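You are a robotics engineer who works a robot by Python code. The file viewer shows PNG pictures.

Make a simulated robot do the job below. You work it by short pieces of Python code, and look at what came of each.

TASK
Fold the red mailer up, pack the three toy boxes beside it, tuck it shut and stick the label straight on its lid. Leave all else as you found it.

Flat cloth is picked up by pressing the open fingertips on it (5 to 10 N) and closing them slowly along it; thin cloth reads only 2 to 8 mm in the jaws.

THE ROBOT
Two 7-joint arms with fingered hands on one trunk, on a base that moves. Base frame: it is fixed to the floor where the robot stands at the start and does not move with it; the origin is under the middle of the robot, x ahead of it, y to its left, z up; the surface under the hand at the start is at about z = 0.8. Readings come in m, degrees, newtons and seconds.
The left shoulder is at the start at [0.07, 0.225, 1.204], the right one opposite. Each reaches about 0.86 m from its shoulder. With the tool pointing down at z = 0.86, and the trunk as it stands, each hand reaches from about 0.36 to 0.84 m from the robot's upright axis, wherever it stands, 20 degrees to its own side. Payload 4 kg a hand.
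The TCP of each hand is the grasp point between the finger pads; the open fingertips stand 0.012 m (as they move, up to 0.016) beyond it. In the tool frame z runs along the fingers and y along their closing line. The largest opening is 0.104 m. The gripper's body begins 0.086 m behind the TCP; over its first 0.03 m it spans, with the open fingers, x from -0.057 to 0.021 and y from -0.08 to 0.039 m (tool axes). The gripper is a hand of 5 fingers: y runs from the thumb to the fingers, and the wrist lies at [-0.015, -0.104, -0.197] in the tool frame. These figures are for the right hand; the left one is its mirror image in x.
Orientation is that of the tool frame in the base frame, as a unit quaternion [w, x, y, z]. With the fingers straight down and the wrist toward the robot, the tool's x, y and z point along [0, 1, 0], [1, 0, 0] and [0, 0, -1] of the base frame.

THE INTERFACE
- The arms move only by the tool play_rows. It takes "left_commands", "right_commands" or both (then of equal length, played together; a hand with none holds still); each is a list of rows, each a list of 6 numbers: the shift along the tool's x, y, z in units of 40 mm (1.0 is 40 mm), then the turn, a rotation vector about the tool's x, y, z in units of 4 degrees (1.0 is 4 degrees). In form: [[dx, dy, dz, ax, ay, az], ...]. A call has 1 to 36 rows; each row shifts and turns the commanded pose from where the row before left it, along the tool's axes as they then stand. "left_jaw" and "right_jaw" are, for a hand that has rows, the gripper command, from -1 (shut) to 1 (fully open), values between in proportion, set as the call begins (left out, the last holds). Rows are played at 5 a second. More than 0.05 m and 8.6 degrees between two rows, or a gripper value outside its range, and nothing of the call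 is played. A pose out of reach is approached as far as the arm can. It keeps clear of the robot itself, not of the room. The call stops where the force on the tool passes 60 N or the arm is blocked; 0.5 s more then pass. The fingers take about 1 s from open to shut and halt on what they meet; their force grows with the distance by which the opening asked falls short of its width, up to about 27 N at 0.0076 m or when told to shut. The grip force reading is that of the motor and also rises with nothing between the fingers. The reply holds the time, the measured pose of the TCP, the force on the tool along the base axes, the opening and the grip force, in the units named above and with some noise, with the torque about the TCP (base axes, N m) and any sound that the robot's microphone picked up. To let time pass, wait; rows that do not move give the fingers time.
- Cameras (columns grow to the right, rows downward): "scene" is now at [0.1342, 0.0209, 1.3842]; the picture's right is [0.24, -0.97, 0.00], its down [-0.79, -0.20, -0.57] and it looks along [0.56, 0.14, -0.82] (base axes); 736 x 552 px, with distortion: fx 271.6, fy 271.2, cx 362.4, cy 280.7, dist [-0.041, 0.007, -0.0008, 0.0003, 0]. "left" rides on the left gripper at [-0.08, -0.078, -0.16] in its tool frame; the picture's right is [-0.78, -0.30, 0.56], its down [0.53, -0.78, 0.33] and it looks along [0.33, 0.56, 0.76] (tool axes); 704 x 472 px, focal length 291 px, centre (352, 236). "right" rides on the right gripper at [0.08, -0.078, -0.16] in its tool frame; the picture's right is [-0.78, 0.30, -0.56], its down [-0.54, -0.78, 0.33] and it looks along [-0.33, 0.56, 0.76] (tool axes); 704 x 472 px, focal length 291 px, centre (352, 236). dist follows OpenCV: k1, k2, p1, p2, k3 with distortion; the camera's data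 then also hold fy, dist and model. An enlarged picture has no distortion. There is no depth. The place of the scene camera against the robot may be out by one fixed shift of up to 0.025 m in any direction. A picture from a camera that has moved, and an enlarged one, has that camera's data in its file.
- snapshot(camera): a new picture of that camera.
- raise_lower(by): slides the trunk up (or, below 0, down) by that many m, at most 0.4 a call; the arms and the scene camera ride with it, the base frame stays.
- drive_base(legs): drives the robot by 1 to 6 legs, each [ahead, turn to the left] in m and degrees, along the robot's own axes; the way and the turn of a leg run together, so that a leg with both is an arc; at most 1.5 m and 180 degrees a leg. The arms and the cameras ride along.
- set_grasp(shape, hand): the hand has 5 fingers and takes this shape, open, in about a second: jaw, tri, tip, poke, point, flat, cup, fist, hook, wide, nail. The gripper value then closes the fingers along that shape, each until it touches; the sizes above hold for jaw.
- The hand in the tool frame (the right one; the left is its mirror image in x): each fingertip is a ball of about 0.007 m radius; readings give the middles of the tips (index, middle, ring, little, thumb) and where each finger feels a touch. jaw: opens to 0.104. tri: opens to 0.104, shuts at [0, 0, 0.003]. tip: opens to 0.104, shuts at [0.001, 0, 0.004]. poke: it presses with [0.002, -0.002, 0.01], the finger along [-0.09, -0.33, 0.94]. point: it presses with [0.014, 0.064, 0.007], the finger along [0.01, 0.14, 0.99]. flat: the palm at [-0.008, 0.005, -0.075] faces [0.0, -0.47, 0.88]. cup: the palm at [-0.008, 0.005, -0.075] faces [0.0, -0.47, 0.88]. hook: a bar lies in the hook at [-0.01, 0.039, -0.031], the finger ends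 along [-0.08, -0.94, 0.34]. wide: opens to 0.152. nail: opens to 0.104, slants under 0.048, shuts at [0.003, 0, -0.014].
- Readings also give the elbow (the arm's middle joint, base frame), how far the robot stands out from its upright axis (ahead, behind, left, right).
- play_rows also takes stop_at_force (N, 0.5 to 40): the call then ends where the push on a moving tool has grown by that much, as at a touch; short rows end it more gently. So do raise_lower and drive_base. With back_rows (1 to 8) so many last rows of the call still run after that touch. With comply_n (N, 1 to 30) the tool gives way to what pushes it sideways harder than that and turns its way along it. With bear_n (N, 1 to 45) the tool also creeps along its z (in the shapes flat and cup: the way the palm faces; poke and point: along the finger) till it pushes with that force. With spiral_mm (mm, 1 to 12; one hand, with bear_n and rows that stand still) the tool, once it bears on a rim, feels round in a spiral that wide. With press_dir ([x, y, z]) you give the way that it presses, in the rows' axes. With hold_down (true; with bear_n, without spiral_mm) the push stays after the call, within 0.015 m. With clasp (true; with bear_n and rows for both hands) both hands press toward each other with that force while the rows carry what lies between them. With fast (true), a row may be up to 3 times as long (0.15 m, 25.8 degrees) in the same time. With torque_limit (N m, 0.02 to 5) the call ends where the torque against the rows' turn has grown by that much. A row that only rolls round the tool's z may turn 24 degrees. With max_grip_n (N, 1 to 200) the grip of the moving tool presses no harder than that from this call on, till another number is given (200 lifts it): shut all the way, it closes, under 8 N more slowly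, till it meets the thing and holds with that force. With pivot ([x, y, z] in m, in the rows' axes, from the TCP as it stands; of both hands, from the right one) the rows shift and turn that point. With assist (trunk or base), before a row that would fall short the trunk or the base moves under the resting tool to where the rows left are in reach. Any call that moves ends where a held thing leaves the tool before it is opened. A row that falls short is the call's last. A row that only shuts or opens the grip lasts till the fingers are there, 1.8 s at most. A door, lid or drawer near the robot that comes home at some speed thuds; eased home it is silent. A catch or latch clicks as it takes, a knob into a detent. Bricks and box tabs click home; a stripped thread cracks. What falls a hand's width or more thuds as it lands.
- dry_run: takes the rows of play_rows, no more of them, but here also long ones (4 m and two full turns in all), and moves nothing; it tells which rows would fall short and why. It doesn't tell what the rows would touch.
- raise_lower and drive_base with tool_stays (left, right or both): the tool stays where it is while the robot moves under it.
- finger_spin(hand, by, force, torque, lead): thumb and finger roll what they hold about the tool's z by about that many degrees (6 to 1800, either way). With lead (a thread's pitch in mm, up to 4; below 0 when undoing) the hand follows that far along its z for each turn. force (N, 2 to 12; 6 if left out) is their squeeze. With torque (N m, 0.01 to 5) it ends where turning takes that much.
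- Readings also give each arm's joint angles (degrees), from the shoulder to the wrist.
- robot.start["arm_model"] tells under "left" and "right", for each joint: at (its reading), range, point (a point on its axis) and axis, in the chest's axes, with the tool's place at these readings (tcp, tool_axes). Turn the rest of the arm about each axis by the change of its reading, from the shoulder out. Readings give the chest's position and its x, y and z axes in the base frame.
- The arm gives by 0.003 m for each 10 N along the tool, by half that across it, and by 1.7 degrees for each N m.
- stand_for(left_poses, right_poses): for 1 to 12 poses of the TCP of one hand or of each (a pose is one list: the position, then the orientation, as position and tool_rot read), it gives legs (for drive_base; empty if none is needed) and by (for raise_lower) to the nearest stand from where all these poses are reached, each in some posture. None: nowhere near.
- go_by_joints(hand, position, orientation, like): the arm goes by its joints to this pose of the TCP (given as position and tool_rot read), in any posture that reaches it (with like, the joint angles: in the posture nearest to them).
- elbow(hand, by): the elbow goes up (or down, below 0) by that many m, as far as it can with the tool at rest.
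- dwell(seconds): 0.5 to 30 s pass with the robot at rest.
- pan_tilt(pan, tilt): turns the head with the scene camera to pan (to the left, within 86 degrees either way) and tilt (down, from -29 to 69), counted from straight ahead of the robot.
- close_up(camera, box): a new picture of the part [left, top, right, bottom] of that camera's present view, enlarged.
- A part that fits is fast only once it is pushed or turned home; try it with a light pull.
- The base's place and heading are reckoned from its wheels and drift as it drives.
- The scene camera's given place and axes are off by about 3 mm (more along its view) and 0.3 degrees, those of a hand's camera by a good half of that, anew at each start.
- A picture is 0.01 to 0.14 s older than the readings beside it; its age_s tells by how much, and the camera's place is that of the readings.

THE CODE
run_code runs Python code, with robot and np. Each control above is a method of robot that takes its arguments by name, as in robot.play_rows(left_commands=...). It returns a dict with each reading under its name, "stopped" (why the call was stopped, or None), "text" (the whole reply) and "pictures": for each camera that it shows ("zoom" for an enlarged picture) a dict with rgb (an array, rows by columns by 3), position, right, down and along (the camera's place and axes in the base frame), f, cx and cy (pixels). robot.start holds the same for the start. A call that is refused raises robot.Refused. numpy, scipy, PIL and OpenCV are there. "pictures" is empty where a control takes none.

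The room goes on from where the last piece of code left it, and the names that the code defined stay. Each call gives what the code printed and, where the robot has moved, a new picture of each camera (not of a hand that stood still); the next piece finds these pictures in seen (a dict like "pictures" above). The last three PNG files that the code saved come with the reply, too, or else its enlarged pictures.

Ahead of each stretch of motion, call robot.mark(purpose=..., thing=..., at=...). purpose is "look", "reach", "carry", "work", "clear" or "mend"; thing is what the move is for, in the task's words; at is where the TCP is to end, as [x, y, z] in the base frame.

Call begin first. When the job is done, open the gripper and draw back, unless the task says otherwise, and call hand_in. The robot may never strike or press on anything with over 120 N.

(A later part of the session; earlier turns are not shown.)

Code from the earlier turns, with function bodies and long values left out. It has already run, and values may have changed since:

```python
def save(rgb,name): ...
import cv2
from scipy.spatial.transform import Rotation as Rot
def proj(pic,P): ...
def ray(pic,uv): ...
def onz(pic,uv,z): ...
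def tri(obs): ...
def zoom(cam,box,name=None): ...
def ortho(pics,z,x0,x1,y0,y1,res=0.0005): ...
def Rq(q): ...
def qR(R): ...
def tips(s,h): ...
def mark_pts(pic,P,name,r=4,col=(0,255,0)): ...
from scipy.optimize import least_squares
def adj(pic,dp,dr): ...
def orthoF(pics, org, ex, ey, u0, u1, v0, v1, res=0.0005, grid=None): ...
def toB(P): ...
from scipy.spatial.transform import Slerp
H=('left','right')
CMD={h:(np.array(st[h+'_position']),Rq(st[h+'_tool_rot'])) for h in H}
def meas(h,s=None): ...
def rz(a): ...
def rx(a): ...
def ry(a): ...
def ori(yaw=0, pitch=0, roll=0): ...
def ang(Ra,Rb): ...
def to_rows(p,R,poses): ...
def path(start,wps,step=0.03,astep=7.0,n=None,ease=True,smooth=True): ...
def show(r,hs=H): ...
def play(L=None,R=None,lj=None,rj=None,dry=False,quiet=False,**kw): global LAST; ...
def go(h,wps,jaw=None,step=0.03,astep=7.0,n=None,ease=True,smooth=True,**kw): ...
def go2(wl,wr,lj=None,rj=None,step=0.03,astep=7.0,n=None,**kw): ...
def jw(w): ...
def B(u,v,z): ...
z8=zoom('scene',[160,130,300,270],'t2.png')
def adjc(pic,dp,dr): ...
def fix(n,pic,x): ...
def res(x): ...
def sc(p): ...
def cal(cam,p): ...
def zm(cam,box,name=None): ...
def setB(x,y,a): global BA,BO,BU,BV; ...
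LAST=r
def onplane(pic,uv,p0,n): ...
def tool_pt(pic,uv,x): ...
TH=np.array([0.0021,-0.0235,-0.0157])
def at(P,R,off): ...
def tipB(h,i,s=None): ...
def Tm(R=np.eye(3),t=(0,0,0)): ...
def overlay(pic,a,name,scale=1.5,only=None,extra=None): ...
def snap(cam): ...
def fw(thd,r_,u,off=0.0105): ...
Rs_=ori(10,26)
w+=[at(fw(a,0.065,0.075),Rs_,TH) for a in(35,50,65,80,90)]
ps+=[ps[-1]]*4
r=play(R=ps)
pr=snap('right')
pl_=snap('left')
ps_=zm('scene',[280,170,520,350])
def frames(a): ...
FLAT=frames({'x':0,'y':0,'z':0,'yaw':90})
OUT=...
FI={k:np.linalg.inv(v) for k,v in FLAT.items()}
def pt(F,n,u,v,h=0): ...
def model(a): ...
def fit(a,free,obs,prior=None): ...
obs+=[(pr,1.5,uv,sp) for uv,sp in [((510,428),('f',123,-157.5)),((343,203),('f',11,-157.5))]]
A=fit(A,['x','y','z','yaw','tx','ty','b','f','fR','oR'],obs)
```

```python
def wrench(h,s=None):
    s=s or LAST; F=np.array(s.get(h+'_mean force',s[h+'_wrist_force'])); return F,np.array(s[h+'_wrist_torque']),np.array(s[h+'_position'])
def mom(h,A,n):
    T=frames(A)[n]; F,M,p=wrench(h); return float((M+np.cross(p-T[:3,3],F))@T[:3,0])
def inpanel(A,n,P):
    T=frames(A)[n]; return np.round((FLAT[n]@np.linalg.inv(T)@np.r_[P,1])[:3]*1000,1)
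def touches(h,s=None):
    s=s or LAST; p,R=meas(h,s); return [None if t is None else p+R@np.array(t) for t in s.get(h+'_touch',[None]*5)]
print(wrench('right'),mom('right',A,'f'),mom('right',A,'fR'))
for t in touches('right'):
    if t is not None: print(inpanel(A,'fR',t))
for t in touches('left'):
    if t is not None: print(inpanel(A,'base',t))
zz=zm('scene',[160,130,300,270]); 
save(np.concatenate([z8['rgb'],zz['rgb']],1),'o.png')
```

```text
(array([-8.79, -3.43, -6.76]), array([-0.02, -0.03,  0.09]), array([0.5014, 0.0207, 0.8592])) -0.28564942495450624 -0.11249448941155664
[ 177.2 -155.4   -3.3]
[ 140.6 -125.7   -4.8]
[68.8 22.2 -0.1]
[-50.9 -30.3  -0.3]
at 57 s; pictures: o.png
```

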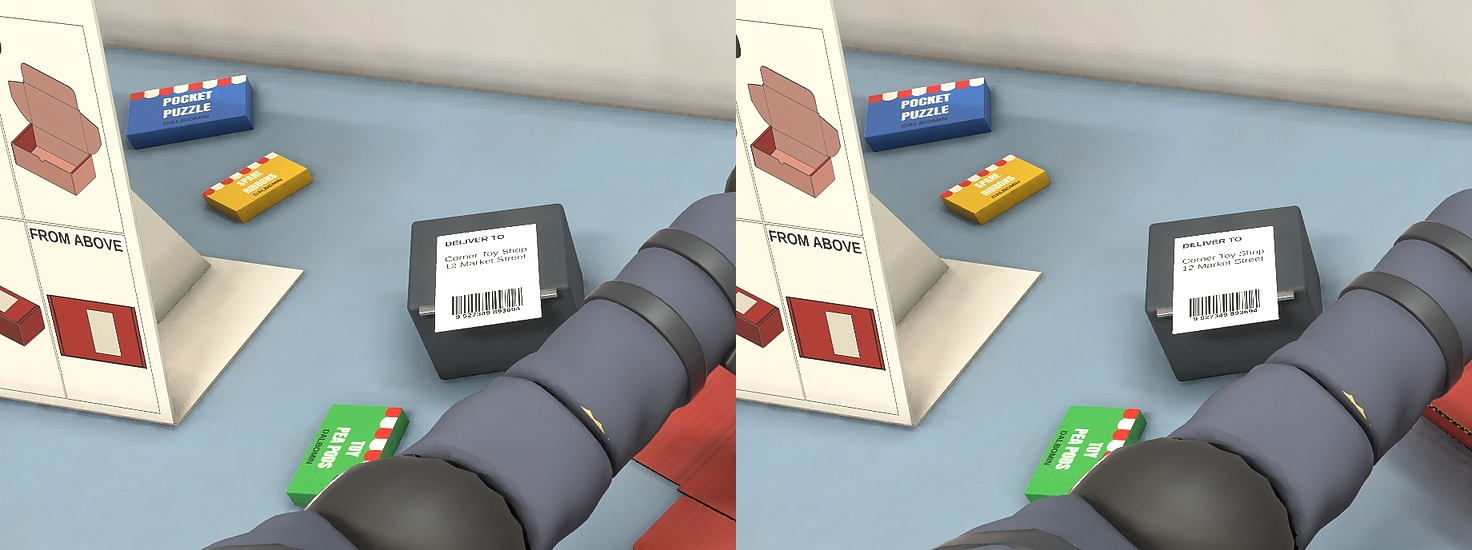

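```python
setB(A['x'],A['y'],A['yaw'])
print(tipB('right',4),tipB('right',0))
w=[at(B(0.136,-0.122,0.858),ori(10,26),TH),at(B(0.13,-0.15,0.862),ori(6,26),TH),at(B(0.11,-0.175,0.885),ori(-2,22),TH),at(B(0.07,-0.175,0.895),ori(-10,20),TH)]
robot.mark(purpose='mend',thing='front wall of the red mailer (let go of the ear, take the wall)',at=[float(x) for x in w[-1][0]])
r=go('right',w,step=0.014,astep=4)
pr=snap('right'); pl_=snap('left'); ps_=zm('scene',[280,170,520,350])
A.update(z=0.803,tx=0,ty=0,b=0,oR=0,f=35,fR=20)
overlay(pr,A,'r.png'); overlay(pl_,A,'l.png'); overlay(ps_,A,'s.png')
```

```text
[ 0.1419 -0.0968  0.8611] [ 0.1147 -0.064   0.8812]
t 60.0 stopped: None
  left [0.6131 0.0889 0.8134] err [-0.5  1.   6.1] 0.5 F [-0.3, 1.9, 13.6] w 0.0947 g 0.1
  right [0.4619 0.11   0.8896] err [-3.1 -0.9  1.3] 0.7 F [0.0, -0.4, -0.4] w 0.0294 g 0.0
  | left_touch: [-, [0.0076, 0.0629, 0.0124], -, -, [-0.0053, -0.0632, 0.0076]]
at 60 s; pictures: scene, right, left, r.png, l.png, s.png
```

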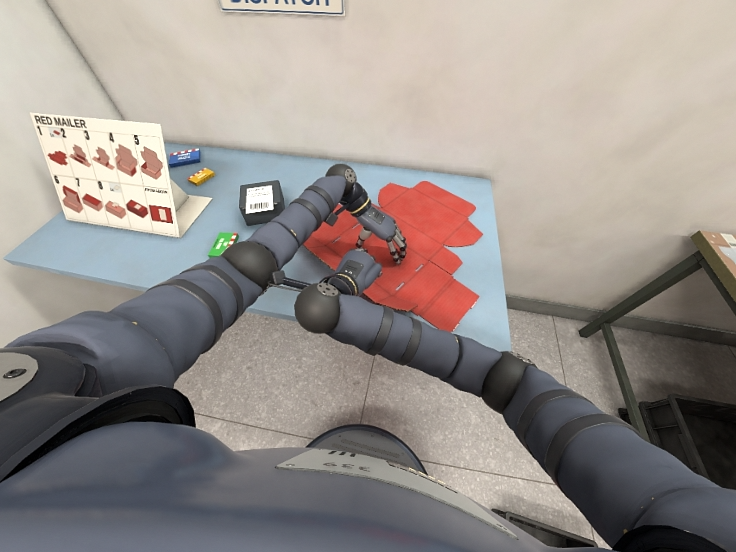

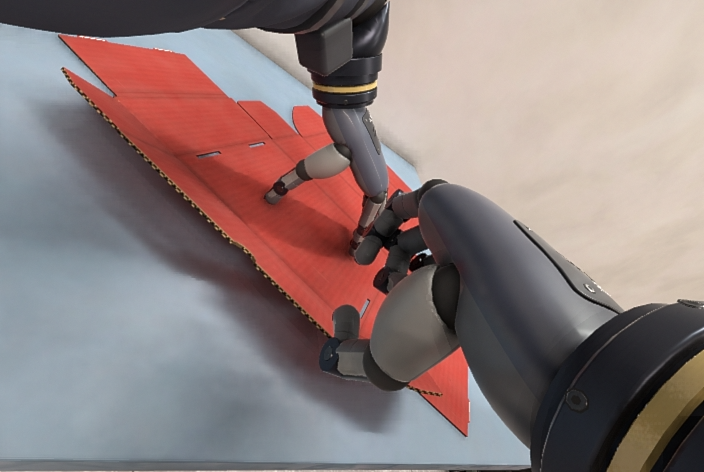

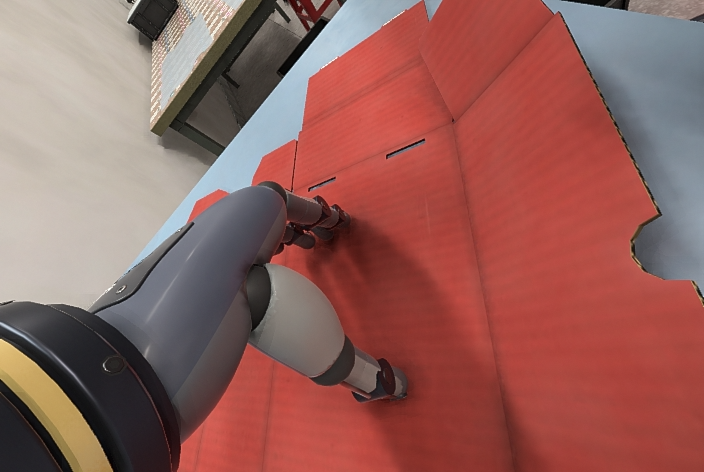

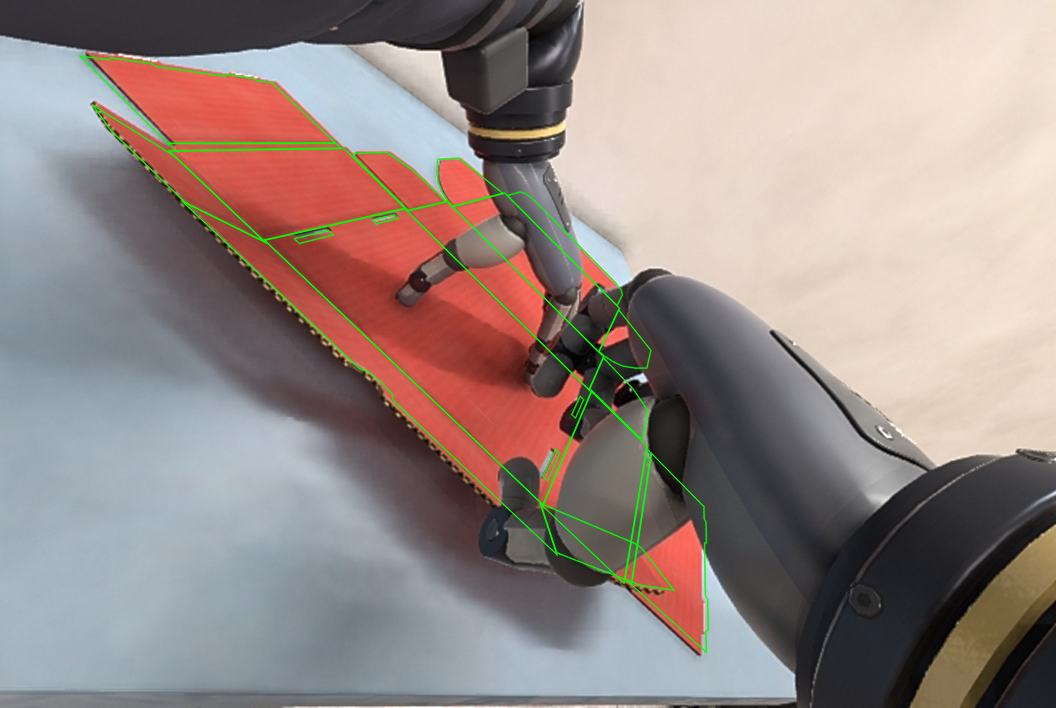

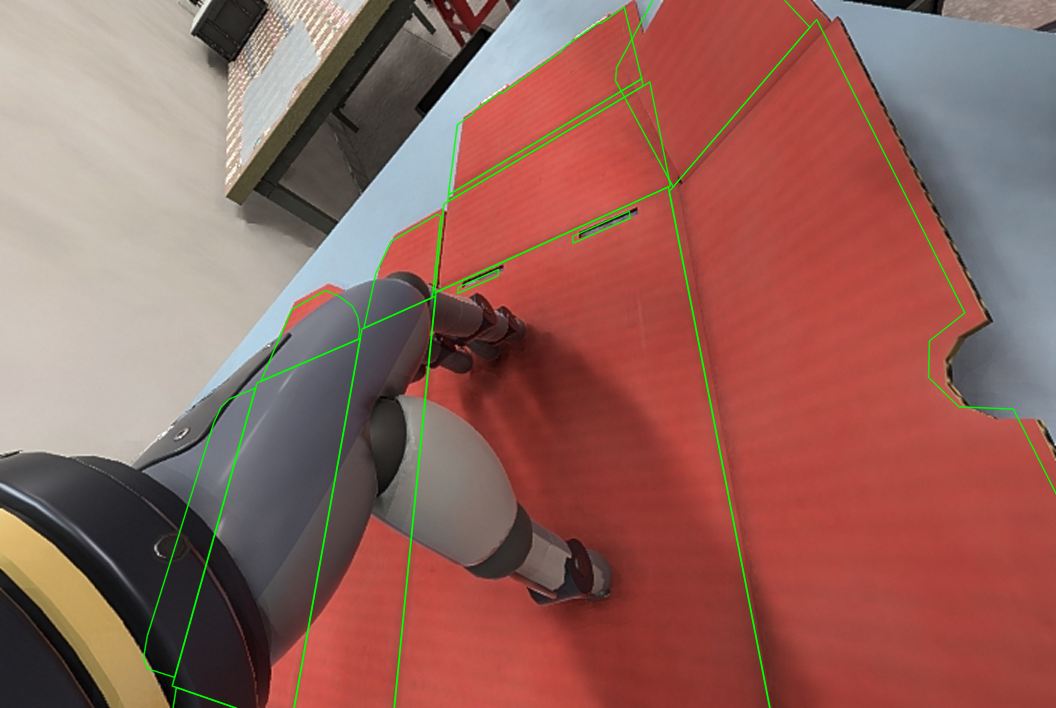

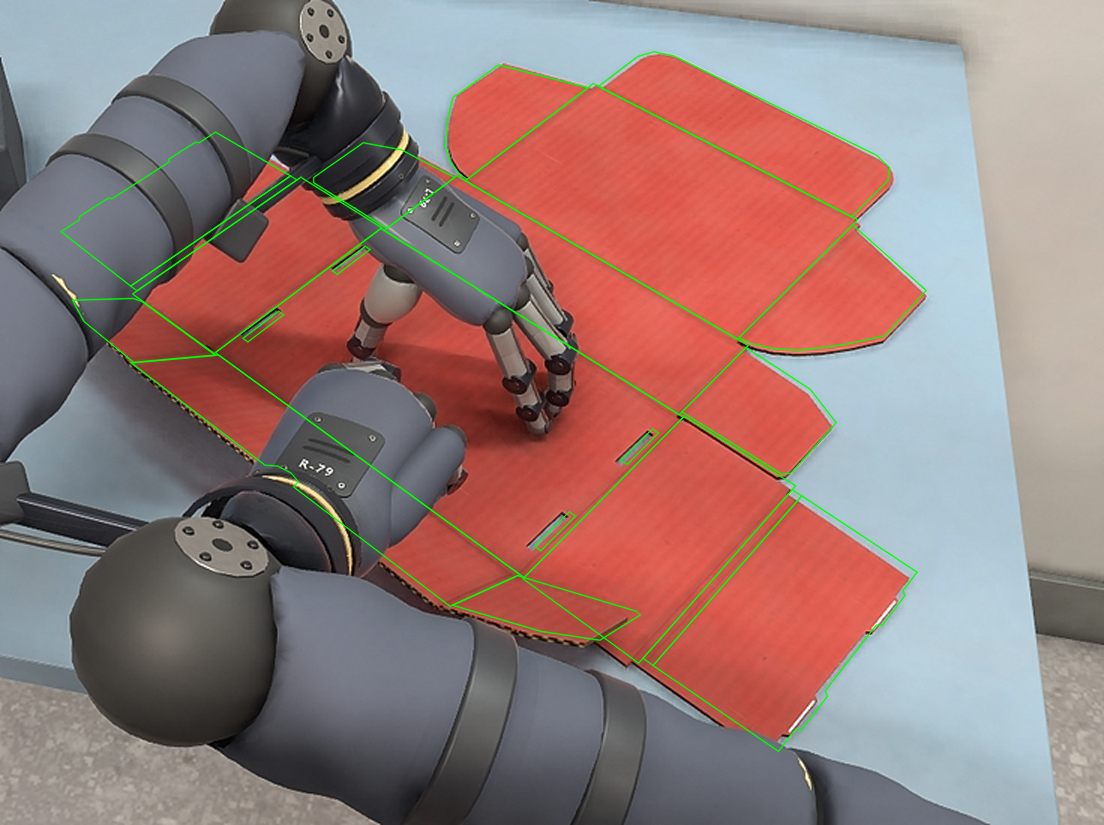

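```python
obs=[(ps_,1.5,uv,sp) for uv,sp in [((502,64),('dL',-184,281)),((922,296),('dR',184,281)),((830,426),('bR',198,139)),((909,578),('iR',287.5,73.5)),((259,320),('base',-119.6,-42)),((635,446),('base',119.6,42)),((548,529),('base',119.6,-42)),((624,618),('fR',198,-86)),((585,641),('fR',198,-139))]]
obs+=[(pl_,1.5,uv,sp) for uv,sp in [((608,221),('base',119.6,-42)),((483,275),('base',119.6,42)),((985,322),('f',11,-157.5)),((1037,420),('f',-11,-157.5)),((836,17),('f',123,-157.5)),((629,48),('fR',194,-82))]]
obs+=[(pr,1.5,uv,sp) for uv,sp in [((313,231),('base',-119.6,-42)),((385,217),('base',-119.6,42)),((89,52),('iL',-287.5,-73.5))]]
A=fit(A,['x','y','yaw','f','fR'],obs)
print(LAST['text'])
```

```text
{'x': 0.624, 'y': 0.0981, 'z': 0.803, 'yaw': -29.4, 'f': 35.1, 'fR': 19.9, 'tx': 0, 'ty': 0, 'b': 0, 'oR': 0}
[ 1.3  3.2  2.4  1.5  3.4  2.5  2.9  4.   2.3  3.8  3.   1.5  2.9  0.8 19.4  2.4  1.   5.4]
clock: 60.0
left_position: [0.6131, 0.0889, 0.8134]
left_tool_rot: [0.015, 0.997, -0.077, 0.003]
left_wrist_force: [-0.3, 1.9, 13.6]
left_still pressing with: 14
left_wrist_torque: [0.09, -0.01, -0.1]
left_gripper_width: 0.0947
left_grip_force: 0.1
left_shape: jaw
left_fingertips: [[-0.0061, 0.0584, 0.0024], [0.0111, 0.0594, 0.0037], [0.0284, 0.0592, -0.0006], [0.0435, 0.0571, -0.0194], [-0.0019, -0.0584, 0.0005]]
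left_touch: [-, [0.0076, 0.0629, 0.0124], -, -, [-0.0053, -0.0632, 0.0076]]
left_joint angles: [53.7, 9.3, -34.3, 43.3, 70.7, -85.5, -85.5]
left_elbow: [0.3425, 0.2667, 1.0286]
right_position: [0.4619, 0.11, 0.8896]
right_tool_rot: [0.131, 0.752, 0.635, 0.116]
right_wrist_force: [0.0, -0.4, -0.4]
right_wrist_torque: [0.0, -0.03, 0.01]
right_gripper_width: 0.0294
right_grip_force: 0.0
right_shape: nail
right_fingertips: [[0.0023, 0.0221, -0.0138], [-0.0088, -0.004, -0.0471], [-0.0249, -0.0072, -0.0559], [-0.0371, -0.0078, -0.0612], [0.0021, -0.0229, -0.0154]]
right_joint angles: [40.0, -5.0, -78.2, 98.7, -20.0, -107.2, 79.7]
right_elbow: [0.2858, -0.177, 0.9606]
right joints allow a turn about the tool's z of: [10.0, -220.0]
trunk travel left (down, up): [-0.7, 0.24]
robot x, y, heading: [-0.0, -0.0021, -0.2]
stands out: [0.691, 0.27, 0.342, 0.308]
chest position: [-0.0018, -0.001, 1.2054]
chest axes: [[1.0, 0.0, 0.0015], [0.0, 1.0, -0.0001], [-0.0015, 0.0001, 1.0]]
head pan, tilt: [14.0, 54.9]
at 60 s; pictures: none, as the robot has not moved
```

```python
AM=robot.start['arm_model']
def fk(h,q,chest=(0,0,1.204),heading=0.0):
    m=AM[h]; T=np.eye(4); pts=[];axs=[]
    for i in range(7):
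        ax=np.array(m['axis'][i]); ax=ax/np.linalg.norm(ax); p=np.array(m['point'][i])
        pts.append((T@np.r_[p,1])[:3]); axs.append(T[:3,:3]@ax)
        R=Rot.from_rotvec(ax*np.radians(q[i]-m['at'][i])).as_matrix(); T=T@Tm(R,p-R@p)
    Rc=rz(heading); c=np.array(chest)
    return c+Rc@(T@np.r_[m['tcp'],1])[:3], Rc@T[:3,:3]@np.array(m['tool_axes']).T, [c+Rc@p for p in pts],[Rc@a for a in axs]
for h in H:
    p,R,_,_=fk(h,LAST[h+'_joint angles'],LAST['chest position']); print(p-meas(h)[0],ang(R,meas(h)[1]))
def ik(h,p,R,q0,chest=(0,0,1.204),heading=0.0,it=60):
    rg=np.array(AM[h]['range']); q=np.array(q0,float); mid=rg.mean(1); half=(rg[:,1]-rg[:,0])/2
    for k in range(it):
        pp,RR,pts,axs=fk(h,q,chest,heading)
        e=np.r_[p-pp,0.3*Rot.from_matrix(R@RR.T).as_rotvec()]
        J=np.array([np.r_[np.cross(a,pp-c),0.3*a] for a,c in zip(axs,pts)]).T
        Ji=J.T@np.linalg.inv(J@J.T+1e-4*np.eye(6)); g=-((q-mid)/half)**5*0.15
        dq=np.degrees(Ji@e+(np.eye(7)-Ji@J)@g); dq*=min(1,15/np.abs(dq).max()); q=np.clip(q+dq,rg[:,0]+2,rg[:,1]-2)
        if k>8 and np.abs(dq).max()<0.3: break
    pp,RR,pts,axs=fk(h,q,chest,heading)
    return q,np.linalg.norm(p-pp),ang(R,RR),pts
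def flap_pose(a,th,u=155,v=245,sweep=0,dip=0,lag=0):
    b=dict(a); b.update(b=th,lid=0,dR=0); F=frames(b); P=pt(F,'lid',u,v,-1.5)
    b.update(b=th-lag); T=frames(b)['lid']; eu,ev,en=T[:3,0],T[:3,1],T[:3,2]
    R=np.stack([ev,-en,-eu],1)   # fingers under the flap, pointing to the left
    return P,R@ry(sweep)@rx(-dip)
for x0,y0,yw,ch in[(0.53,-0.07,-12,1.204),(0.53,-0.07,-12,1.12),(0.50,-0.07,-12,1.204),(0.45,-0.07,-12,1.204)]:
  for sw in(0,25,40):
    a={'x':x0,'y':y0,'yaw':yw}; q=[36,24,-27,60,60,-60,-60]; out=[]
    for th in(0,30,60,90,125):
        P,R=flap_pose(a,th,sweep=sw*(1-th/125))
        q,e,ea,pts=ik('right',P,R,q,(0,0,ch)); out.append('%d:%.0f/%.0f %s'%(th,e*1000,ea,np.round(q[3:]).astype(int)))
    print(x0,ch,sw,' '.join(out))
```

```text
[-0.0003 -0.0007 -0.0013] 0.1658211911191525
[ 0.0002 -0.0005  0.0008] 0.1760628546135454
0.53 1.204 0 0:75/2 [  4  70 -81  67] 30:1256/99 [   4   98  -54 -170] 60:944/91 [   4   82 -113 -170] 90:942/91 [   4   69  -79 -170] 125:969/147 [   4   94  -92 -170]
0.53 1.204 25 0:59/89 [  44   90  -56 -170] 30:73/110 [  68   90  -46 -170] 60:94/143 [  87   91  -42 -170] 90:0/0 [ 87 106 -53  12] 125:0/0 [ 90 117 -70 -34]
0.53 1.204 40 0:45/67 [  54   90  -36 -170] 30:68/103 [  71   90  -33 -170] 60:96/146 [  87   92  -40 -170] 90:0/0 [ 85 109 -54  10] 125:0/0 [ 90 117 -71 -34]
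0.53 1.12 0 0:46/2 [  4  69 -86  72] 30:1186/95 [   4   98  -53 -170] 60:873/88 [   4   82 -113 -170] 90:877/94 [   4   73  -81 -170] 125:881/144 [   4   93  -96 -170]
0.53 1.12 25 0:50/76 [  56   90  -59 -170] 30:64/96 [  76   90  -47 -170] 60:84/127 [  94   90  -40 -170] 90:0/0 [ 98 102 -47  29] 125:0/0 [104 114 -62 -20]
0.53 1.12 40 0:34/51 [  66   90  -37 -170] 30:56/84 [  80   90  -29 -170] 60:84/127 [  94   90  -36 -170] 90:0/0 [ 97 104 -48  27] 125:0/0 [104 114 -63 -20]
0.5 1.204 0 0:51/2 [  4  71 -82  66] 30:1245/98 [   4   99  -55 -170] 60:935/91 [   4   83 -113 -170] 90:929/91 [   4   68  -81 -170] 125:959/146 [   4   94  -91 -170]
0.5 1.204 25 0:56/85 [  54   90  -55 -170] 30:72/108 [  75   90  -45 -170] 60:94/142 [  93   91  -42 -170] 90:0/0 [ 93 107 -53  13] 125:0/0 [ 95 118 -71 -34]
0.5 1.204 40 0:41/62 [  63   90  -33 -170] 30:66/100 [  78   90  -31 -170] 60:96/145 [  92   92  -40 -170] 90:0/0 [ 91 111 -53  10] 125:0/0 [ 95 118 -71 -34]
0.45 1.204 0 0:15/0 [ 19  73 -85  71] 30:0/0 [ 64  80 -75  70] 60:0/0 [ 91  85 -62  54] 90:0/0 [105  98 -57  18] 125:0/0 [102 119 -74 -34]
0.45 1.204 25 0:53/80 [  68   90  -53 -170] 30:70/105 [  86   90  -43 -170] 60:94/142 [ 101   91  -43 -170] 90:0/0 [102 109 -52  13] 125:0/0 [102 121 -72 -35]
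0.45 1.204 40 0:36/54 [  75   90  -26 -170] 30:0/0 [  82  -35   13 -117] 60:0/0 [  92  -71   38 -133] 90:0/0 [ 100  -76   61 -166] 125:24/36 [ 100  -81   98 -170]
at 60 s; pictures: none, as the robot has not moved
```

```python
def ik(h,p,R,q0,chest=(0,0,1.204),heading=0.0):
    rg=np.array(AM[h]['range']); mid=rg.mean(1); half=(rg[:,1]-rg[:,0])/2; q0=np.clip(np.array(q0,float),rg[:,0]+3,rg[:,1]-3)
    def f(q):
        pp,RR,pts,axs=fk(h,q,chest,heading)
        return np.r_[(pp-p)*1000,-300*Rot.from_matrix(R@RR.T).as_rotvec(),((q-mid)/half)**6*1.5,(q-q0)*0.004]
    def jac(q):
        pp,RR,pts,axs=fk(h,q,chest,heading)
        J=np.array([np.r_[1000*np.cross(a,pp-c),300*a] for a,c in zip(axs,pts)]).T*np.pi/180
        return np.vstack([J,np.diag(9*((q-mid)/half)**5/half),np.eye(7)*0.004])
    q=least_squares(f,q0,jac,bounds=(rg[:,0]+2,rg[:,1]-2),max_nfev=40).x
    pp,RR,pts,axs=fk(h,q,chest,heading)
    return q,np.linalg.norm(p-pp),ang(R,RR),pts
for x0,y0,yw,ch in[(0.53,-0.07,-12,1.204),(0.53,-0.07,-12,1.12),(0.49,-0.07,-12,1.204),(0.45,-0.07,-12,1.204)]:
  for sw in(0,20,35):
    a={'x':x0,'y':y0,'yaw':yw}; q=[36,24,-27,100,90,-57,18]; out=[]
    for th in(125,90,60,30,0):
        P,R=flap_pose(a,th,sweep=sw*(1-th/125))
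        q,e,ea,pts=ik('right',P,R,q,(0,0,ch)); out.append('%d:%.0f/%.0f %s'%(th,e*1000,ea,np.round(q[3:]).astype(int)))
    print(x0,ch,sw,' '.join(out))
```

```text
0.53 1.204 0 125:0/0 [ 90 122 -67 -37] 90:0/0 [ 91  98 -54  16] 60:0/0 [ 72  89 -58  48] 30:0/0 [ 27  85 -71  55] 0:52/7 [  7  78 -76  70]
0.53 1.204 20 125:0/0 [ 90 122 -67 -37] 90:0/0 [ 88 104 -54  13] 60:0/0 [ 73  92 -53  48] 30:0/0 [ 48  85 -60  70] 0:12/2 [  7  84 -64  78]
0.53 1.204 35 125:0/0 [ 90 122 -67 -37] 90:0/0 [ 86 108 -54  10] 60:0/0 [ 74  98 -48  46] 30:0/0 [ 58  88 -48  78] 0:0/0 [ 38  77 -53 105]
0.53 1.12 0 125:0/0 [104 120 -58 -23] 90:0/0 [101  98 -46  33] 60:0/0 [ 81  90 -56  63] 30:0/0 [ 46  91 -72  71] 0:32/4 [  7  90 -82  75]
0.53 1.12 20 125:0/0 [104 120 -58 -23] 90:0/0 [ 99 102 -46  29] 60:0/0 [ 84  94 -48  64] 30:0/0 [ 62  88 -59  86] 0:0/0 [ 32  86 -69  98]
0.53 1.12 35 125:0/0 [104 120 -58 -23] 90:0/0 [ 97 108 -44  26] 60:0/0 [ 85 100 -39  63] 30:0/0 [ 71  92 -41  97] 0:0/0 [ 57  84 -52 125]
0.49 1.204 0 125:0/0 [ 96 120 -70 -35] 90:0/0 [ 98  96 -56  18] 60:0/0 [ 82  86 -60  52] 30:0/0 [ 50  86 -71  65] 0:30/4 [  7  80 -79  68]
0.49 1.204 20 125:0/0 [ 96 120 -70 -35] 90:0/0 [ 96 102 -57  15] 60:0/0 [ 83  89 -56  51] 30:0/0 [ 63  82 -61  76] 0:0/0 [ 32  79 -68  89]
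0.49 1.204 35 125:0/0 [ 96 120 -70 -35] 90:0/0 [ 94 104 -58  13] 60:0/0 [ 83  92 -53  50] 30:0/0 [ 70  78 -53  83] 0:0/0 [ 56  63 -60 111]
0.45 1.204 0 125:0/0 [102 123 -71 -36] 90:0/0 [105  99 -56  18] 60:0/0 [ 91  87 -60  54] 30:0/0 [ 64  87 -70  71] 0:8/1 [  7  88 -82  65]
0.45 1.204 20 125:0/0 [102 123 -71 -36] 90:0/0 [103 103 -57  15] 60:0/0 [ 92  89 -56  53] 30:0/0 [ 74  81 -62  80] 0:0/0 [ 51  80 -68  98]
0.45 1.204 35 125:0/0 [102 123 -71 -36] 90:0/0 [101 107 -57  13] 60:0/0 [ 92  94 -50  51] 30:0/0 [ 80  80 -51  87] 0:0/0 [ 68  63 -62 115]
at 60 s; pictures: none, as the robot has not moved
```

```python
sp=snap('scene')
for z in(0.72,0.8,0.9): print('other table corner',z,onz(sp,(694,236),z),onz(sp,(735,295),z))
print('table right edge',onz(sp,(511,356),0.8),onz(sp,(493,179),0.8),'front',onz(sp,(400,335),0.8))
CR=np.array([-0.015,0.0225,0.005])
def cgrip(a,th,u=128,v=200,p=18,sweep=0,roll=None,flex=0,gap=0.0):
    b=dict(a); b.update(b=th,lid=flex,dR=0); F=frames(b); P=pt(F,'lid',u,v,-3-gap*1000)
    b.update(b=th if roll is None else roll,lid=0); T=frames(b)['lid']; eu,ev,en=T[:3,0],T[:3,1],T[:3,2]
    R=np.stack([ev,-en,-eu],1)@ry(sweep)@rx(p)
    return P-R@CR,R
for x0,y0,yw in[(0.52,-0.05,-29),(0.51,-0.06,-25),(0.53,-0.04,-32)]:
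    a={'x':x0,'y':y0,'yaw':yw}; q=[36,24,-27,100,90,-57,18]; out=[]
    for th,ro,u in[(125,105,128),(90,85,128),(60,60,128),(30,30,128),(0,0,128),(0,0,215)]:
        P,R=cgrip(a,th,u=u,roll=ro,flex=12 if th else 0)
        q,e,ea,pts=ik('right',P,R,q); out.append('%d:%.0f/%.0f %s'%(th,e*1000,ea,np.round(q[3:]).astype(int)))
    print(x0,' '.join(out),pts[3],pts[5]); F=frames(a); print(pt(F,'lid',115,185),pt(F,'lid',115,225),pt(F,'base',126,-79),pt(F,'base',126,79))
```

```text
other table corner 0.72 [ 1.0607 -0.988   0.72  ] [ 0.8026 -0.9956  0.72  ]
other table corner 0.8 [ 0.9477 -0.8672  0.8   ] [ 0.7207 -0.8738  0.8   ]
other table corner 0.9 [ 0.8066 -0.7161  0.9   ] [ 0.6183 -0.7216  0.9   ]
table right edge [ 0.4041 -0.2584  0.8   ] [ 1.0858 -0.2419  0.8   ] front [ 0.3957 -0.0077  0.8   ]
0.52 125:0/0 [107 118 -42 -20] 90:0/0 [104 106 -41  17] 60:0/0 [ 92 101 -48  47] 30:0/0 [ 72 101 -59  68] 0:0/0 [ 40 101 -74  78] 0:0/0 [ 37 106 -80  74] [ 0.2213 -0.4055  0.9722] [ 0.4785 -0.5375  0.8582]
[ 0.6261 -0.2403  0.803 ] [ 0.661  -0.2597  0.803 ] [ 0.3898 -0.1219  0.803 ] [ 0.528  -0.1985  0.803 ]
0.51 125:0/0 [104 118 -50 -18] 90:0/0 [100 106 -51  16] 60:0/0 [ 87 103 -55  43] 30:0/0 [ 66 103 -65  64] 0:0/0 [ 26 102 -79  71] 0:0/0 [ 10 102 -88  60] [ 0.2879 -0.3933  1.0212] [ 0.5021 -0.5489  0.8586]
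[ 0.6291 -0.2424  0.803 ] [ 0.6653 -0.2593  0.803 ] [ 0.3852 -0.1408  0.803 ] [ 0.5283 -0.2076  0.803 ]
0.53 125:0/0 [109 117 -36 -21] 90:0/0 [107 104 -34  19] 60:0/0 [ 95 100 -41  49] 30:0/0 [ 76 101 -54  71] 0:0/0 [ 47 102 -69  82] 0:0/0 [ 47 105 -76  79] [ 0.1939 -0.4029  0.9545] [ 0.463  -0.5247  0.8582]
[ 0.6259 -0.2356  0.803 ] [ 0.6599 -0.2568  0.803 ] [ 0.3962 -0.105   0.803 ] [ 0.5302 -0.1887  0.803 ]
at 62 s; pictures: none, as the robot has not moved
```

```python
TGT={'x':0.53,'y':-0.068,'yaw':-30}
setB(A['x'],A['y'],A['yaw'])
Pg,Rg=cgrip(TGT,0,u=225); Pg=Pg+[0,0,0.05]
qg,e,ea,pts=ik('right',Pg,Rg,[20,30,-27,40,101,-74,78]); print(np.round(qg),e,ea,pts[3],pts[5])
q0=np.array(LAST['right_joint angles'])
for t in np.linspace(0,1,7):
    p,R,pts,_=fk('right',q0+(qg-q0)*t); print(round(t,2),p,R[:,2],R[:,1],pts[5])
def jpath(h,qa,qb,ts): return [fk(h,np.array(qa)+(np.array(qb)-np.array(qa))*t)[:2] for t in ts]
```

```text
[ 27.  39.  -5.  46. 111. -80.  81.] 3.2515263848093764e-07 0.00011937051922407497 [ 0.2036 -0.4327  0.9843] [ 0.475  -0.5634  0.9082]
0.0 [0.4639 0.1105 0.889 ] [ 0.3423 -0.052  -0.9381] [ 0.9244 -0.1601  0.3462] [0.2973 0.1227 1.0378]
0.17 [0.4849 0.0337 0.7953] [-0.0824 -0.0361 -0.9959] [ 0.9397 -0.3355 -0.0656] [0.398  0.0618 0.9995]
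0.33 [ 0.4808 -0.0359  0.7366] [-0.4202  0.1935 -0.8866] [ 0.7382 -0.4953 -0.4579] [ 0.4787 -0.0351  0.9602]
0.5 [ 0.4812 -0.0925  0.7187] [-0.5169  0.5559 -0.651 ] [ 0.4083 -0.5083 -0.7582] [ 0.5292 -0.1589  0.9268]
0.67 [ 0.5074 -0.1524  0.7388] [-0.3208  0.8813 -0.3471] [ 0.116  -0.3272 -0.9378] [ 0.5444 -0.2972  0.9052]
0.83 [ 0.556  -0.2428  0.7909] [ 0.0764  0.9969 -0.0191] [ 0.0129 -0.0202 -0.9997] [ 0.5246 -0.4362  0.8989]
1.0 [ 0.5978 -0.3805  0.8699] [0.4755 0.8236 0.309 ] [ 0.1545  0.2676 -0.9511] [ 0.475  -0.5634  0.9082]
at 62 s; pictures: none, as the robot has not moved
```

```python
BODY={'wrist':((-0.015,-0.104,-0.197),0.05),'flange':((-0.015,-0.071,-0.153),0.043),'cam':((0.085,-0.085,-0.17),0.028),'palm1':((0.002,-0.015,-0.105),0.022),'palm2':((-0.036,-0.015,-0.105),0.022),
'heel1':((0.0,-0.045,-0.125),0.024),'heel2':((-0.034,-0.045,-0.125),0.024),
'kn1':((0.008,0.022,-0.082),0.015),'kn2':((-0.017,0.024,-0.082),0.015),'kn3':((-0.043,0.018,-0.086),0.015),'thb':((0.002,-0.044,-0.075),0.02)}
def spheres(h,p,R,tp=None):
    s=np.array([1,1,1]) if h=='right' else np.array([-1,1,1]); o={k:(p+R@(np.array(c)*s),r_) for k,(c,r_) in BODY.items()}
    tp=np.array(LAST[h+'_fingertips'] if tp is None else tp)
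    for i,t in enumerate(tp): o['tip%d'%i]=(p+R@t,0.008)
    return o
def poly_dist(P,poly,T):
    l=(np.linalg.inv(T)@np.r_[P,1])[:3]; q=(np.linalg.inv(T)@np.c_[poly,np.ones(len(poly))].T).T[:,:2]
    d=cv2.pointPolygonTest((q*1000).astype(np.float32),(float(l[0]*1000),float(l[1]*1000)),True)/1000
    return np.hypot(l[2]+0.0015,min(d,0))-0.0015
def clear(h,poses,a=None,tp=None,thr=0.015,skip=()):
    res={}
    for i,(p,R) in enumerate(poses):
        aa=a[i] if isinstance(a,list) else a
        if aa is not None: PP,F=model(aa)
        for k,(c,r_) in spheres(h,p,R,tp).items():
            if k in skip: continue
            dx=max(0.394-0.03*c[1]*1.0-c[0],0); dy=max(-0.255-c[1],0); d=np.sqrt(dx*dx+dy*dy+max(c[2]-0.8,0)**2)-r_
            ds={'table':d}
            if aa is not None:
                for n,poly in PP.items():
                    if ' ' not in n: ds[n]=poly_dist(c,poly,F[n])-r_
            for n,d in ds.items():
                if d<thr and d<res.get((k,n),(9,))[0]: res[(k,n)]=(d,i)
    print(h,'clear:',{'%s/%s'%k:(round(v[0]*1000),v[1]) for k,v in res.items()})
def reach(h,poses,q=None,every=1):
    q=q if q is not None else LAST[h+'_joint angles']; out=[]
    hd=LAST['robot x, y, heading'][2]
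    for i,(p,R) in list(enumerate(poses))[::every]+[(len(poses)-1,poses[-1])]:
        q,e,ea,pts=ik(h,p,R,q,LAST['chest position'],hd); out.append('%d:%.0f/%.0f%s'%(i,e*1000,ea,np.round(q).astype(int)))
    print('\n'.join(out)); return q
p0,R0=CMD['right']; print(ang(R0,Rg))
sl=Slerp([0,1],Rot.from_matrix([R0,Rg]))
wr=[(np.array([0.47,0.05,0.92]),sl(0.12).as_matrix()),(np.array([0.51,-0.15,0.925]),sl(0.55).as_matrix()),(Pg,Rg)]
pr_=path(CMD['right'],wr,step=0.035,astep=7.5); clear('right',pr_,A); print(len(pr_))
reach('right',pr_,every=3)
Rl=ori(A['yaw'],0)
wl=[(CMD['left'][0]+[0,0,0.035],ori(-95,2)),(B(0.03,-0.05,0.885),ori(-60,0)),(B(0.06,-0.085,0.86),Rl)]
pl2=path(CMD['left'],wl); clear('left',pl2,A)
```

```text
150.8745950829932
right clear: {}
22
0:0/0[  28   -8  -66  101  -31 -102   68]
3:0/0[  17   -7  -44  116  -26 -100   62]
6:0/0[  20    8  -32  123    3 -101   79]
9:0/0[ 20  26 -23 122  33 -90  96]
12:0/0[ 16  41 -16 113  60 -73 102]
15:0/0[ 13  44  -8  96  83 -67  94]
18:0/0[ 17  41  -4  72 101 -72  87]
21:0/0[ 28  38  -4  45 109 -81  81]
21:0/0[ 28  38  -5  45 109 -81  81]
left clear: {'tip0/table': (13, 0), 'tip0/base': (10, 0), 'tip1/table': (12, 0), 'tip1/base': (9, 0), 'tip2/base': (13, 0), 'tip4/table': (11, 0), 'tip4/base': (8, 0), 'tip4/f': (3, 12)}
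at 62 s; pictures: none, as the robot has not moved
```

```python
def sync(*hs):
    for h in hs or H: CMD[h]=meas(h)
p,R=meas('left'); CMD['left']=(p-[0,0,0.005],R)
wl=[(p+[0,0,0.035],ori(-95,2)),(B(0.03,-0.04,0.89),ori(-65,0)),(B(0.06,-0.085,0.875),Rl)]
n=22
pl2=path(CMD['left'],wl[:1],n=5,ease=False); pl2+=path(pl2[-1],wl[1:],n=n-5)
pr_=path(CMD['right'],wr,step=0.035,astep=7.5,n=n)
robot.mark(purpose='reach',thing='red mailer (left: its base; right: the lid flap side)',at=[float(x) for x in wl[-1][0]])
r=play(pl2,pr_)
r=robot.set_grasp(shape='flat',hand='left'); LAST=r
print(r['left_fingertips'],r['left_joint angles'],r['right_joint angles'])
print([toB(t) for t in tips(r,'left')])
```

```text
t 67.5 stopped: None
  left [0.5203 0.087  0.8729] err [-0.2 -0.6 -2.1] 0.8 F [0.9, 0.4, 0.0] w 0.1013 g 0.0
  right [ 0.5987 -0.3821  0.8691] err [ 0.9 -1.6 -0.8] 0.3 F [0.6, -0.2, 0.1] w 0.0294 g 0.0
[[-0.0119, 0.0951, -0.0234], [0.0113, 0.1035, -0.0164], [0.0324, 0.0935, -0.0203], [0.054, 0.073, -0.0334], [-0.0465, 0.052, -0.0449]] [25.5, 18.9, -30.2, 110.2, 26.5, -84.4, 9.8] [29.3, 29.1, 19.5, 43.8, 84.7, -91.3, 81.6]
[array([0.0718, 0.0107, 0.8956]), array([0.0486, 0.019 , 0.8883]), array([0.0275, 0.0089, 0.8922]), array([ 0.0059, -0.0116,  0.9053]), array([ 0.1065, -0.032 ,  0.9177])]
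at 68 s; pictures: scene, right, left
```

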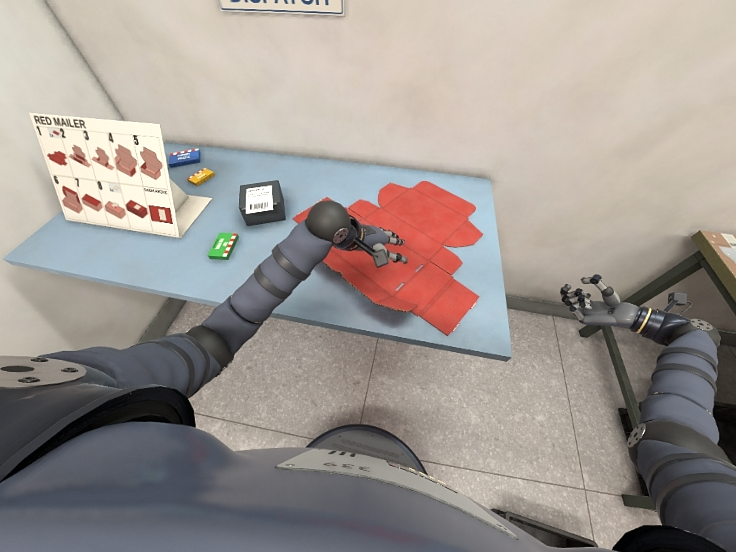

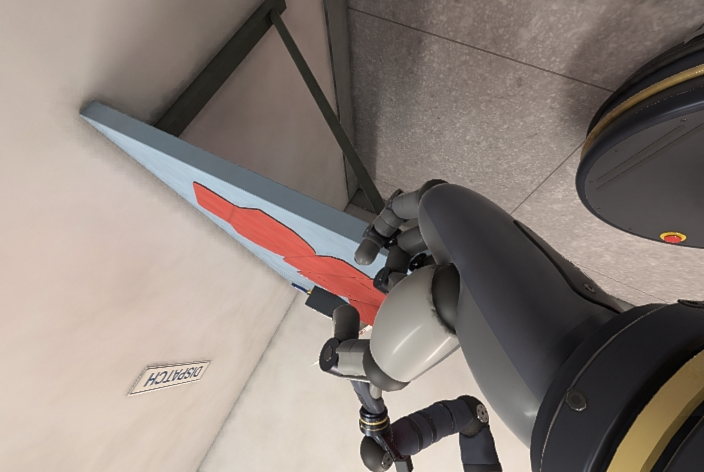

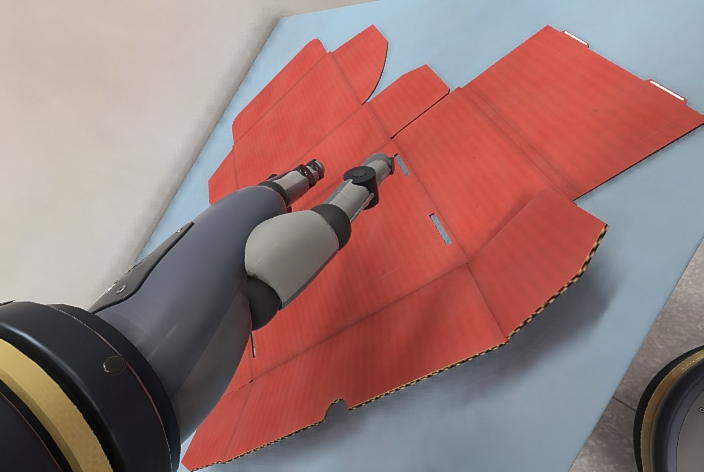

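```python
MF=np.array([0.0113,0.1035,-0.0164])
Rl=ori(A['yaw'],5,4)
CMD['left']=(CMD['left'][0]+[0,0,-0.002],CMD['left'][1])
robot.mark(purpose='reach',thing='red mailer (press on its base)',at=[float(x) for x in at(B(0.06,0.012,0.809),Rl,MF)[0]])
r=go('left',[at(B(0.06,0.012,0.818),Rl,MF)],step=0.02)
def wd(h,d): return [float(x) for x in CMD[h][1].T@np.array(d,float)]
r=play(L=[CMD['left']]*7,bear_n=12,press_dir=wd('left',[0,0,-1]),hold_down=True)
print(r['left_fingertips'],[toB(t) for t in tips(r,'left')])
```

```text
t 70.1 stopped: None
  left [0.5095 0.08   0.7891] err [-2.  -1.  -2.8] 0.8 F [-0.5, 0.2, 0.4] w 0.0962 g 0.0
  right [ 0.5995 -0.3823  0.8689] err [ 1.7 -1.8 -1. ] 0.3 F [0.3, 0.3, -0.4] w 0.0294 g 0.0
t 72.0 stopped: None
  left [0.5109 0.0794 0.7725] err [-0.3  0.1  2.5] 1.5 F [-0.8, 0.9, 8.3] w 0.0962 g 0.0
  right [ 0.5982 -0.3814  0.8685] err [ 0.4 -0.9 -1.4] 0.3 F [0.7, 0.0, 0.1] w 0.0294 g 0.1
  | left_mean force: [-0.7, 0.68, 4.76]
  | left_touch: [[-0.0131, 0.0965, -0.0196], [0.0119, 0.1086, -0.0175], -, -, -]
  | right_mean force: [0.22, 0.09, 0.18]
[[-0.0121, 0.0973, -0.0261], [0.0105, 0.1087, -0.0221], [0.0328, 0.0979, -0.0239], [0.0544, 0.0736, -0.0345], [-0.0405, 0.056, -0.0466]] [array([0.0854, 0.0045, 0.8085]), array([0.0626, 0.0161, 0.8072]), array([0.0404, 0.0049, 0.8092]), array([ 0.0196, -0.0206,  0.8184]), array([ 0.1152, -0.0385,  0.8224])]
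at 72 s; pictures: scene, left
```

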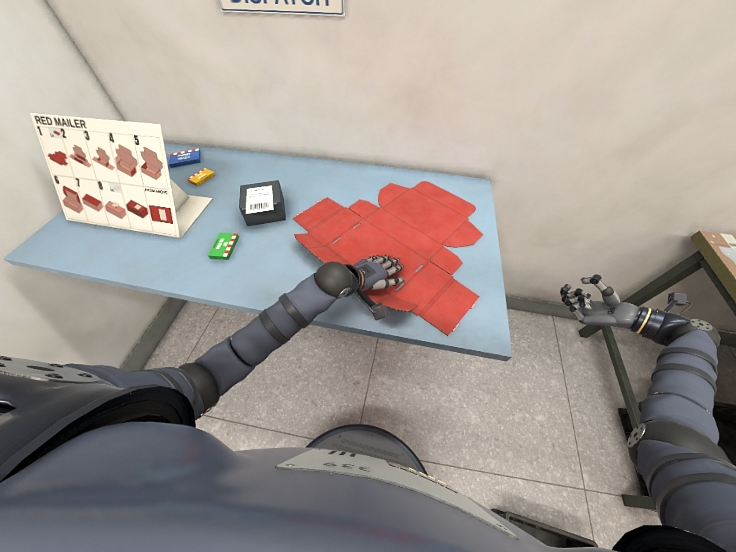

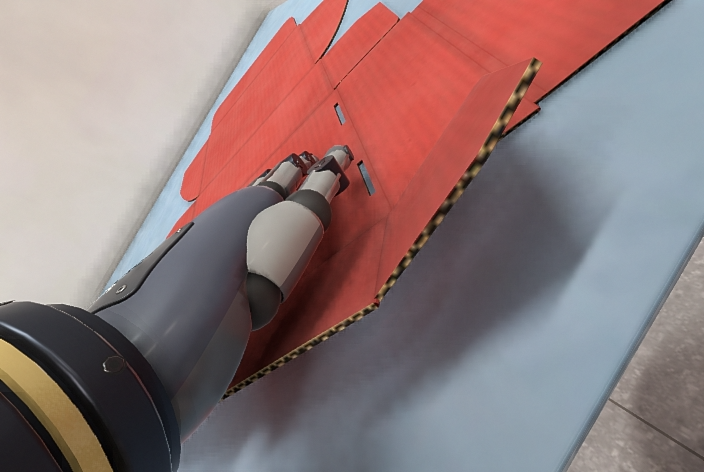

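```python
print(LAST['text'])
clear('left',[meas('left')],A,thr=0.03,skip=['tip%d'%i for i in range(5)])
MF2=np.array([0.0105,0.1087,-0.0221])
c0=CMD['left'][0]+CMD['left'][1]@MF2; b0=toB(c0); print(b0)
setB(TGT['x'],TGT['y'],TGT['yaw']); c1=B(b0[0],b0[1],c0[2])
Rl2=ori(TGT['yaw'],-3,4)
Rl1=ori(A['yaw'],-3,4)
w=[at(c0,Rl1,MF2),at(c1,Rl2,MF2)]
ps=path(CMD['left'],w[:1],n=4,ease=False); ps+=path(ps[-1],w[1:],step=0.014)
go('left',w,dry=True)
```

```text
clock: 72.0
left_position: [0.5109, 0.0794, 0.7725]
left_tool_rot: [0.032, 0.86, 0.506, 0.056]
left_wrist_force: [-0.8, 0.9, 8.3]
left_mean force: [-0.7, 0.68, 4.76]
left_still pressing with: 12
left_wrist_torque: [-0.44, -0.79, 0.08]
left_gripper_width: 0.0962
left_grip_force: 0.0
left_shape: flat
left_fingertips: [[-0.0121, 0.0973, -0.0261], [0.0105, 0.1087, -0.0221], [0.0328, 0.0979, -0.0239], [0.0544, 0.0736, -0.0345], [-0.0405, 0.056, -0.0466]]
left_touch: [[-0.0131, 0.0965, -0.0196], [0.0119, 0.1086, -0.0175], -, -, -]
left_joint angles: [13.1, 19.5, -34.6, 104.6, 13.6, -61.1, 9.4]
left_elbow: [0.1581, 0.3263, 0.9012]
right_position: [0.5982, -0.3814, 0.8685]
right_tool_rot: [0.783, -0.566, 0.152, -0.21]
right_wrist_force: [0.7, 0.0, 0.1]
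right_mean force: [0.22, 0.09, 0.18]
right_wrist_torque: [-0.04, 0.01, -0.01]
right_gripper_width: 0.0294
right_grip_force: 0.1
right_shape: nail
right_fingertips: [[0.0023, 0.0221, -0.0138], [-0.0088, -0.004, -0.0471], [-0.0249, -0.0072, -0.0559], [-0.0371, -0.0078, -0.0612], [0.0021, -0.0229, -0.0154]]
right_joint angles: [29.3, 29.1, 19.5, 43.7, 84.6, -91.3, 81.5]
right_elbow: [0.225, -0.3906, 0.9689]
left joints allow a turn about the tool's z of: [200.0, -60.0]
trunk travel left (down, up): [-0.7, 0.24]
robot x, y, heading: [-0.0, -0.0021, -0.2]
stands out: [0.62, 0.27, 0.398, 0.623]
chest position: [-0.0007, -0.0005, 1.2048]
chest axes: [[1.0, 0.0, 0.001], [0.0, 1.0, 0.0], [-0.001, 0.0, 1.0]]
head pan, tilt: [14.0, 54.9]
left clear: {'palm1/f': (15, 0), 'palm2/f': (17, 0), 'heel1/f': (19, 0), 'heel2/f': (21, 0), 'kn1/f': (30, 0), 'thb/table': (22, 0), 'thb/f': (-19, 0), 'thb/fR': (23, 0)}
[0.0629 0.0172 0.8022]
every row is in reach
left fingertips at the last pose, as now bent (base frame): [[0.491, -0.144, 0.802], [0.512, -0.129, 0.799], [0.514, -0.105, 0.803], [0.505, -0.076, 0.816], [0.442, -0.15, 0.823]]
at 72 s; pictures: scene
```

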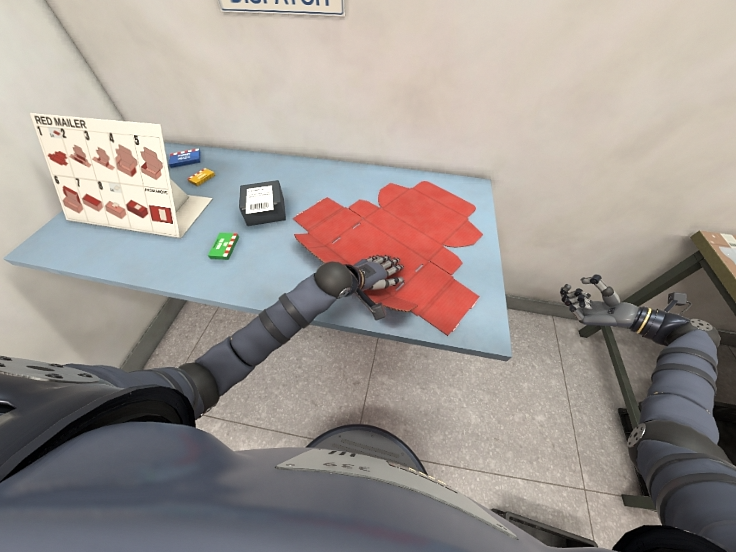

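```python
Rl2=ori(TGT['yaw'],0,4); Rl1=ori(A['yaw'],0,4)
cm=c0+(c1-c0)*0.27
robot.mark(purpose='carry',thing='red mailer (slide it so the lid flap overhangs)',at=[float(x) for x in at(c1,Rl2,MF2)[0]])
ps=path(CMD['left'],[at(c0,Rl1,MF2)],n=2,ease=False); ps+=path(ps[-1],[at(cm,Rl1,MF2)],step=0.012)
r=play(L=ps,bear_n=9,press_dir=wd('left',[0,0,-1]),hold_down=True)
A2=dict(A); A2['x']+=(cm-c0)[0]; A2['y']+=(cm-c0)[1]
overlay(zm('scene',[280,170,520,350]),A2,'s.png')
```

```text
t 74.0 stopped: None
  left [0.485  0.0367 0.7837] err [0.1 0.6 3.4] 2.3 F [1.2, 4.6, 11.6] w 0.0962 g 0.1
  right [ 0.5982 -0.3811  0.8688] err [ 0.4 -0.6 -1.1] 0.2 F [0.8, -0.6, 0.4] w 0.0294 g 0.1
  | left_touch: [[-0.0133, 0.0947, -0.0181], [0.0114, 0.1057, -0.0154], -, -, -]
at 74 s; pictures: scene, left, s.png
```

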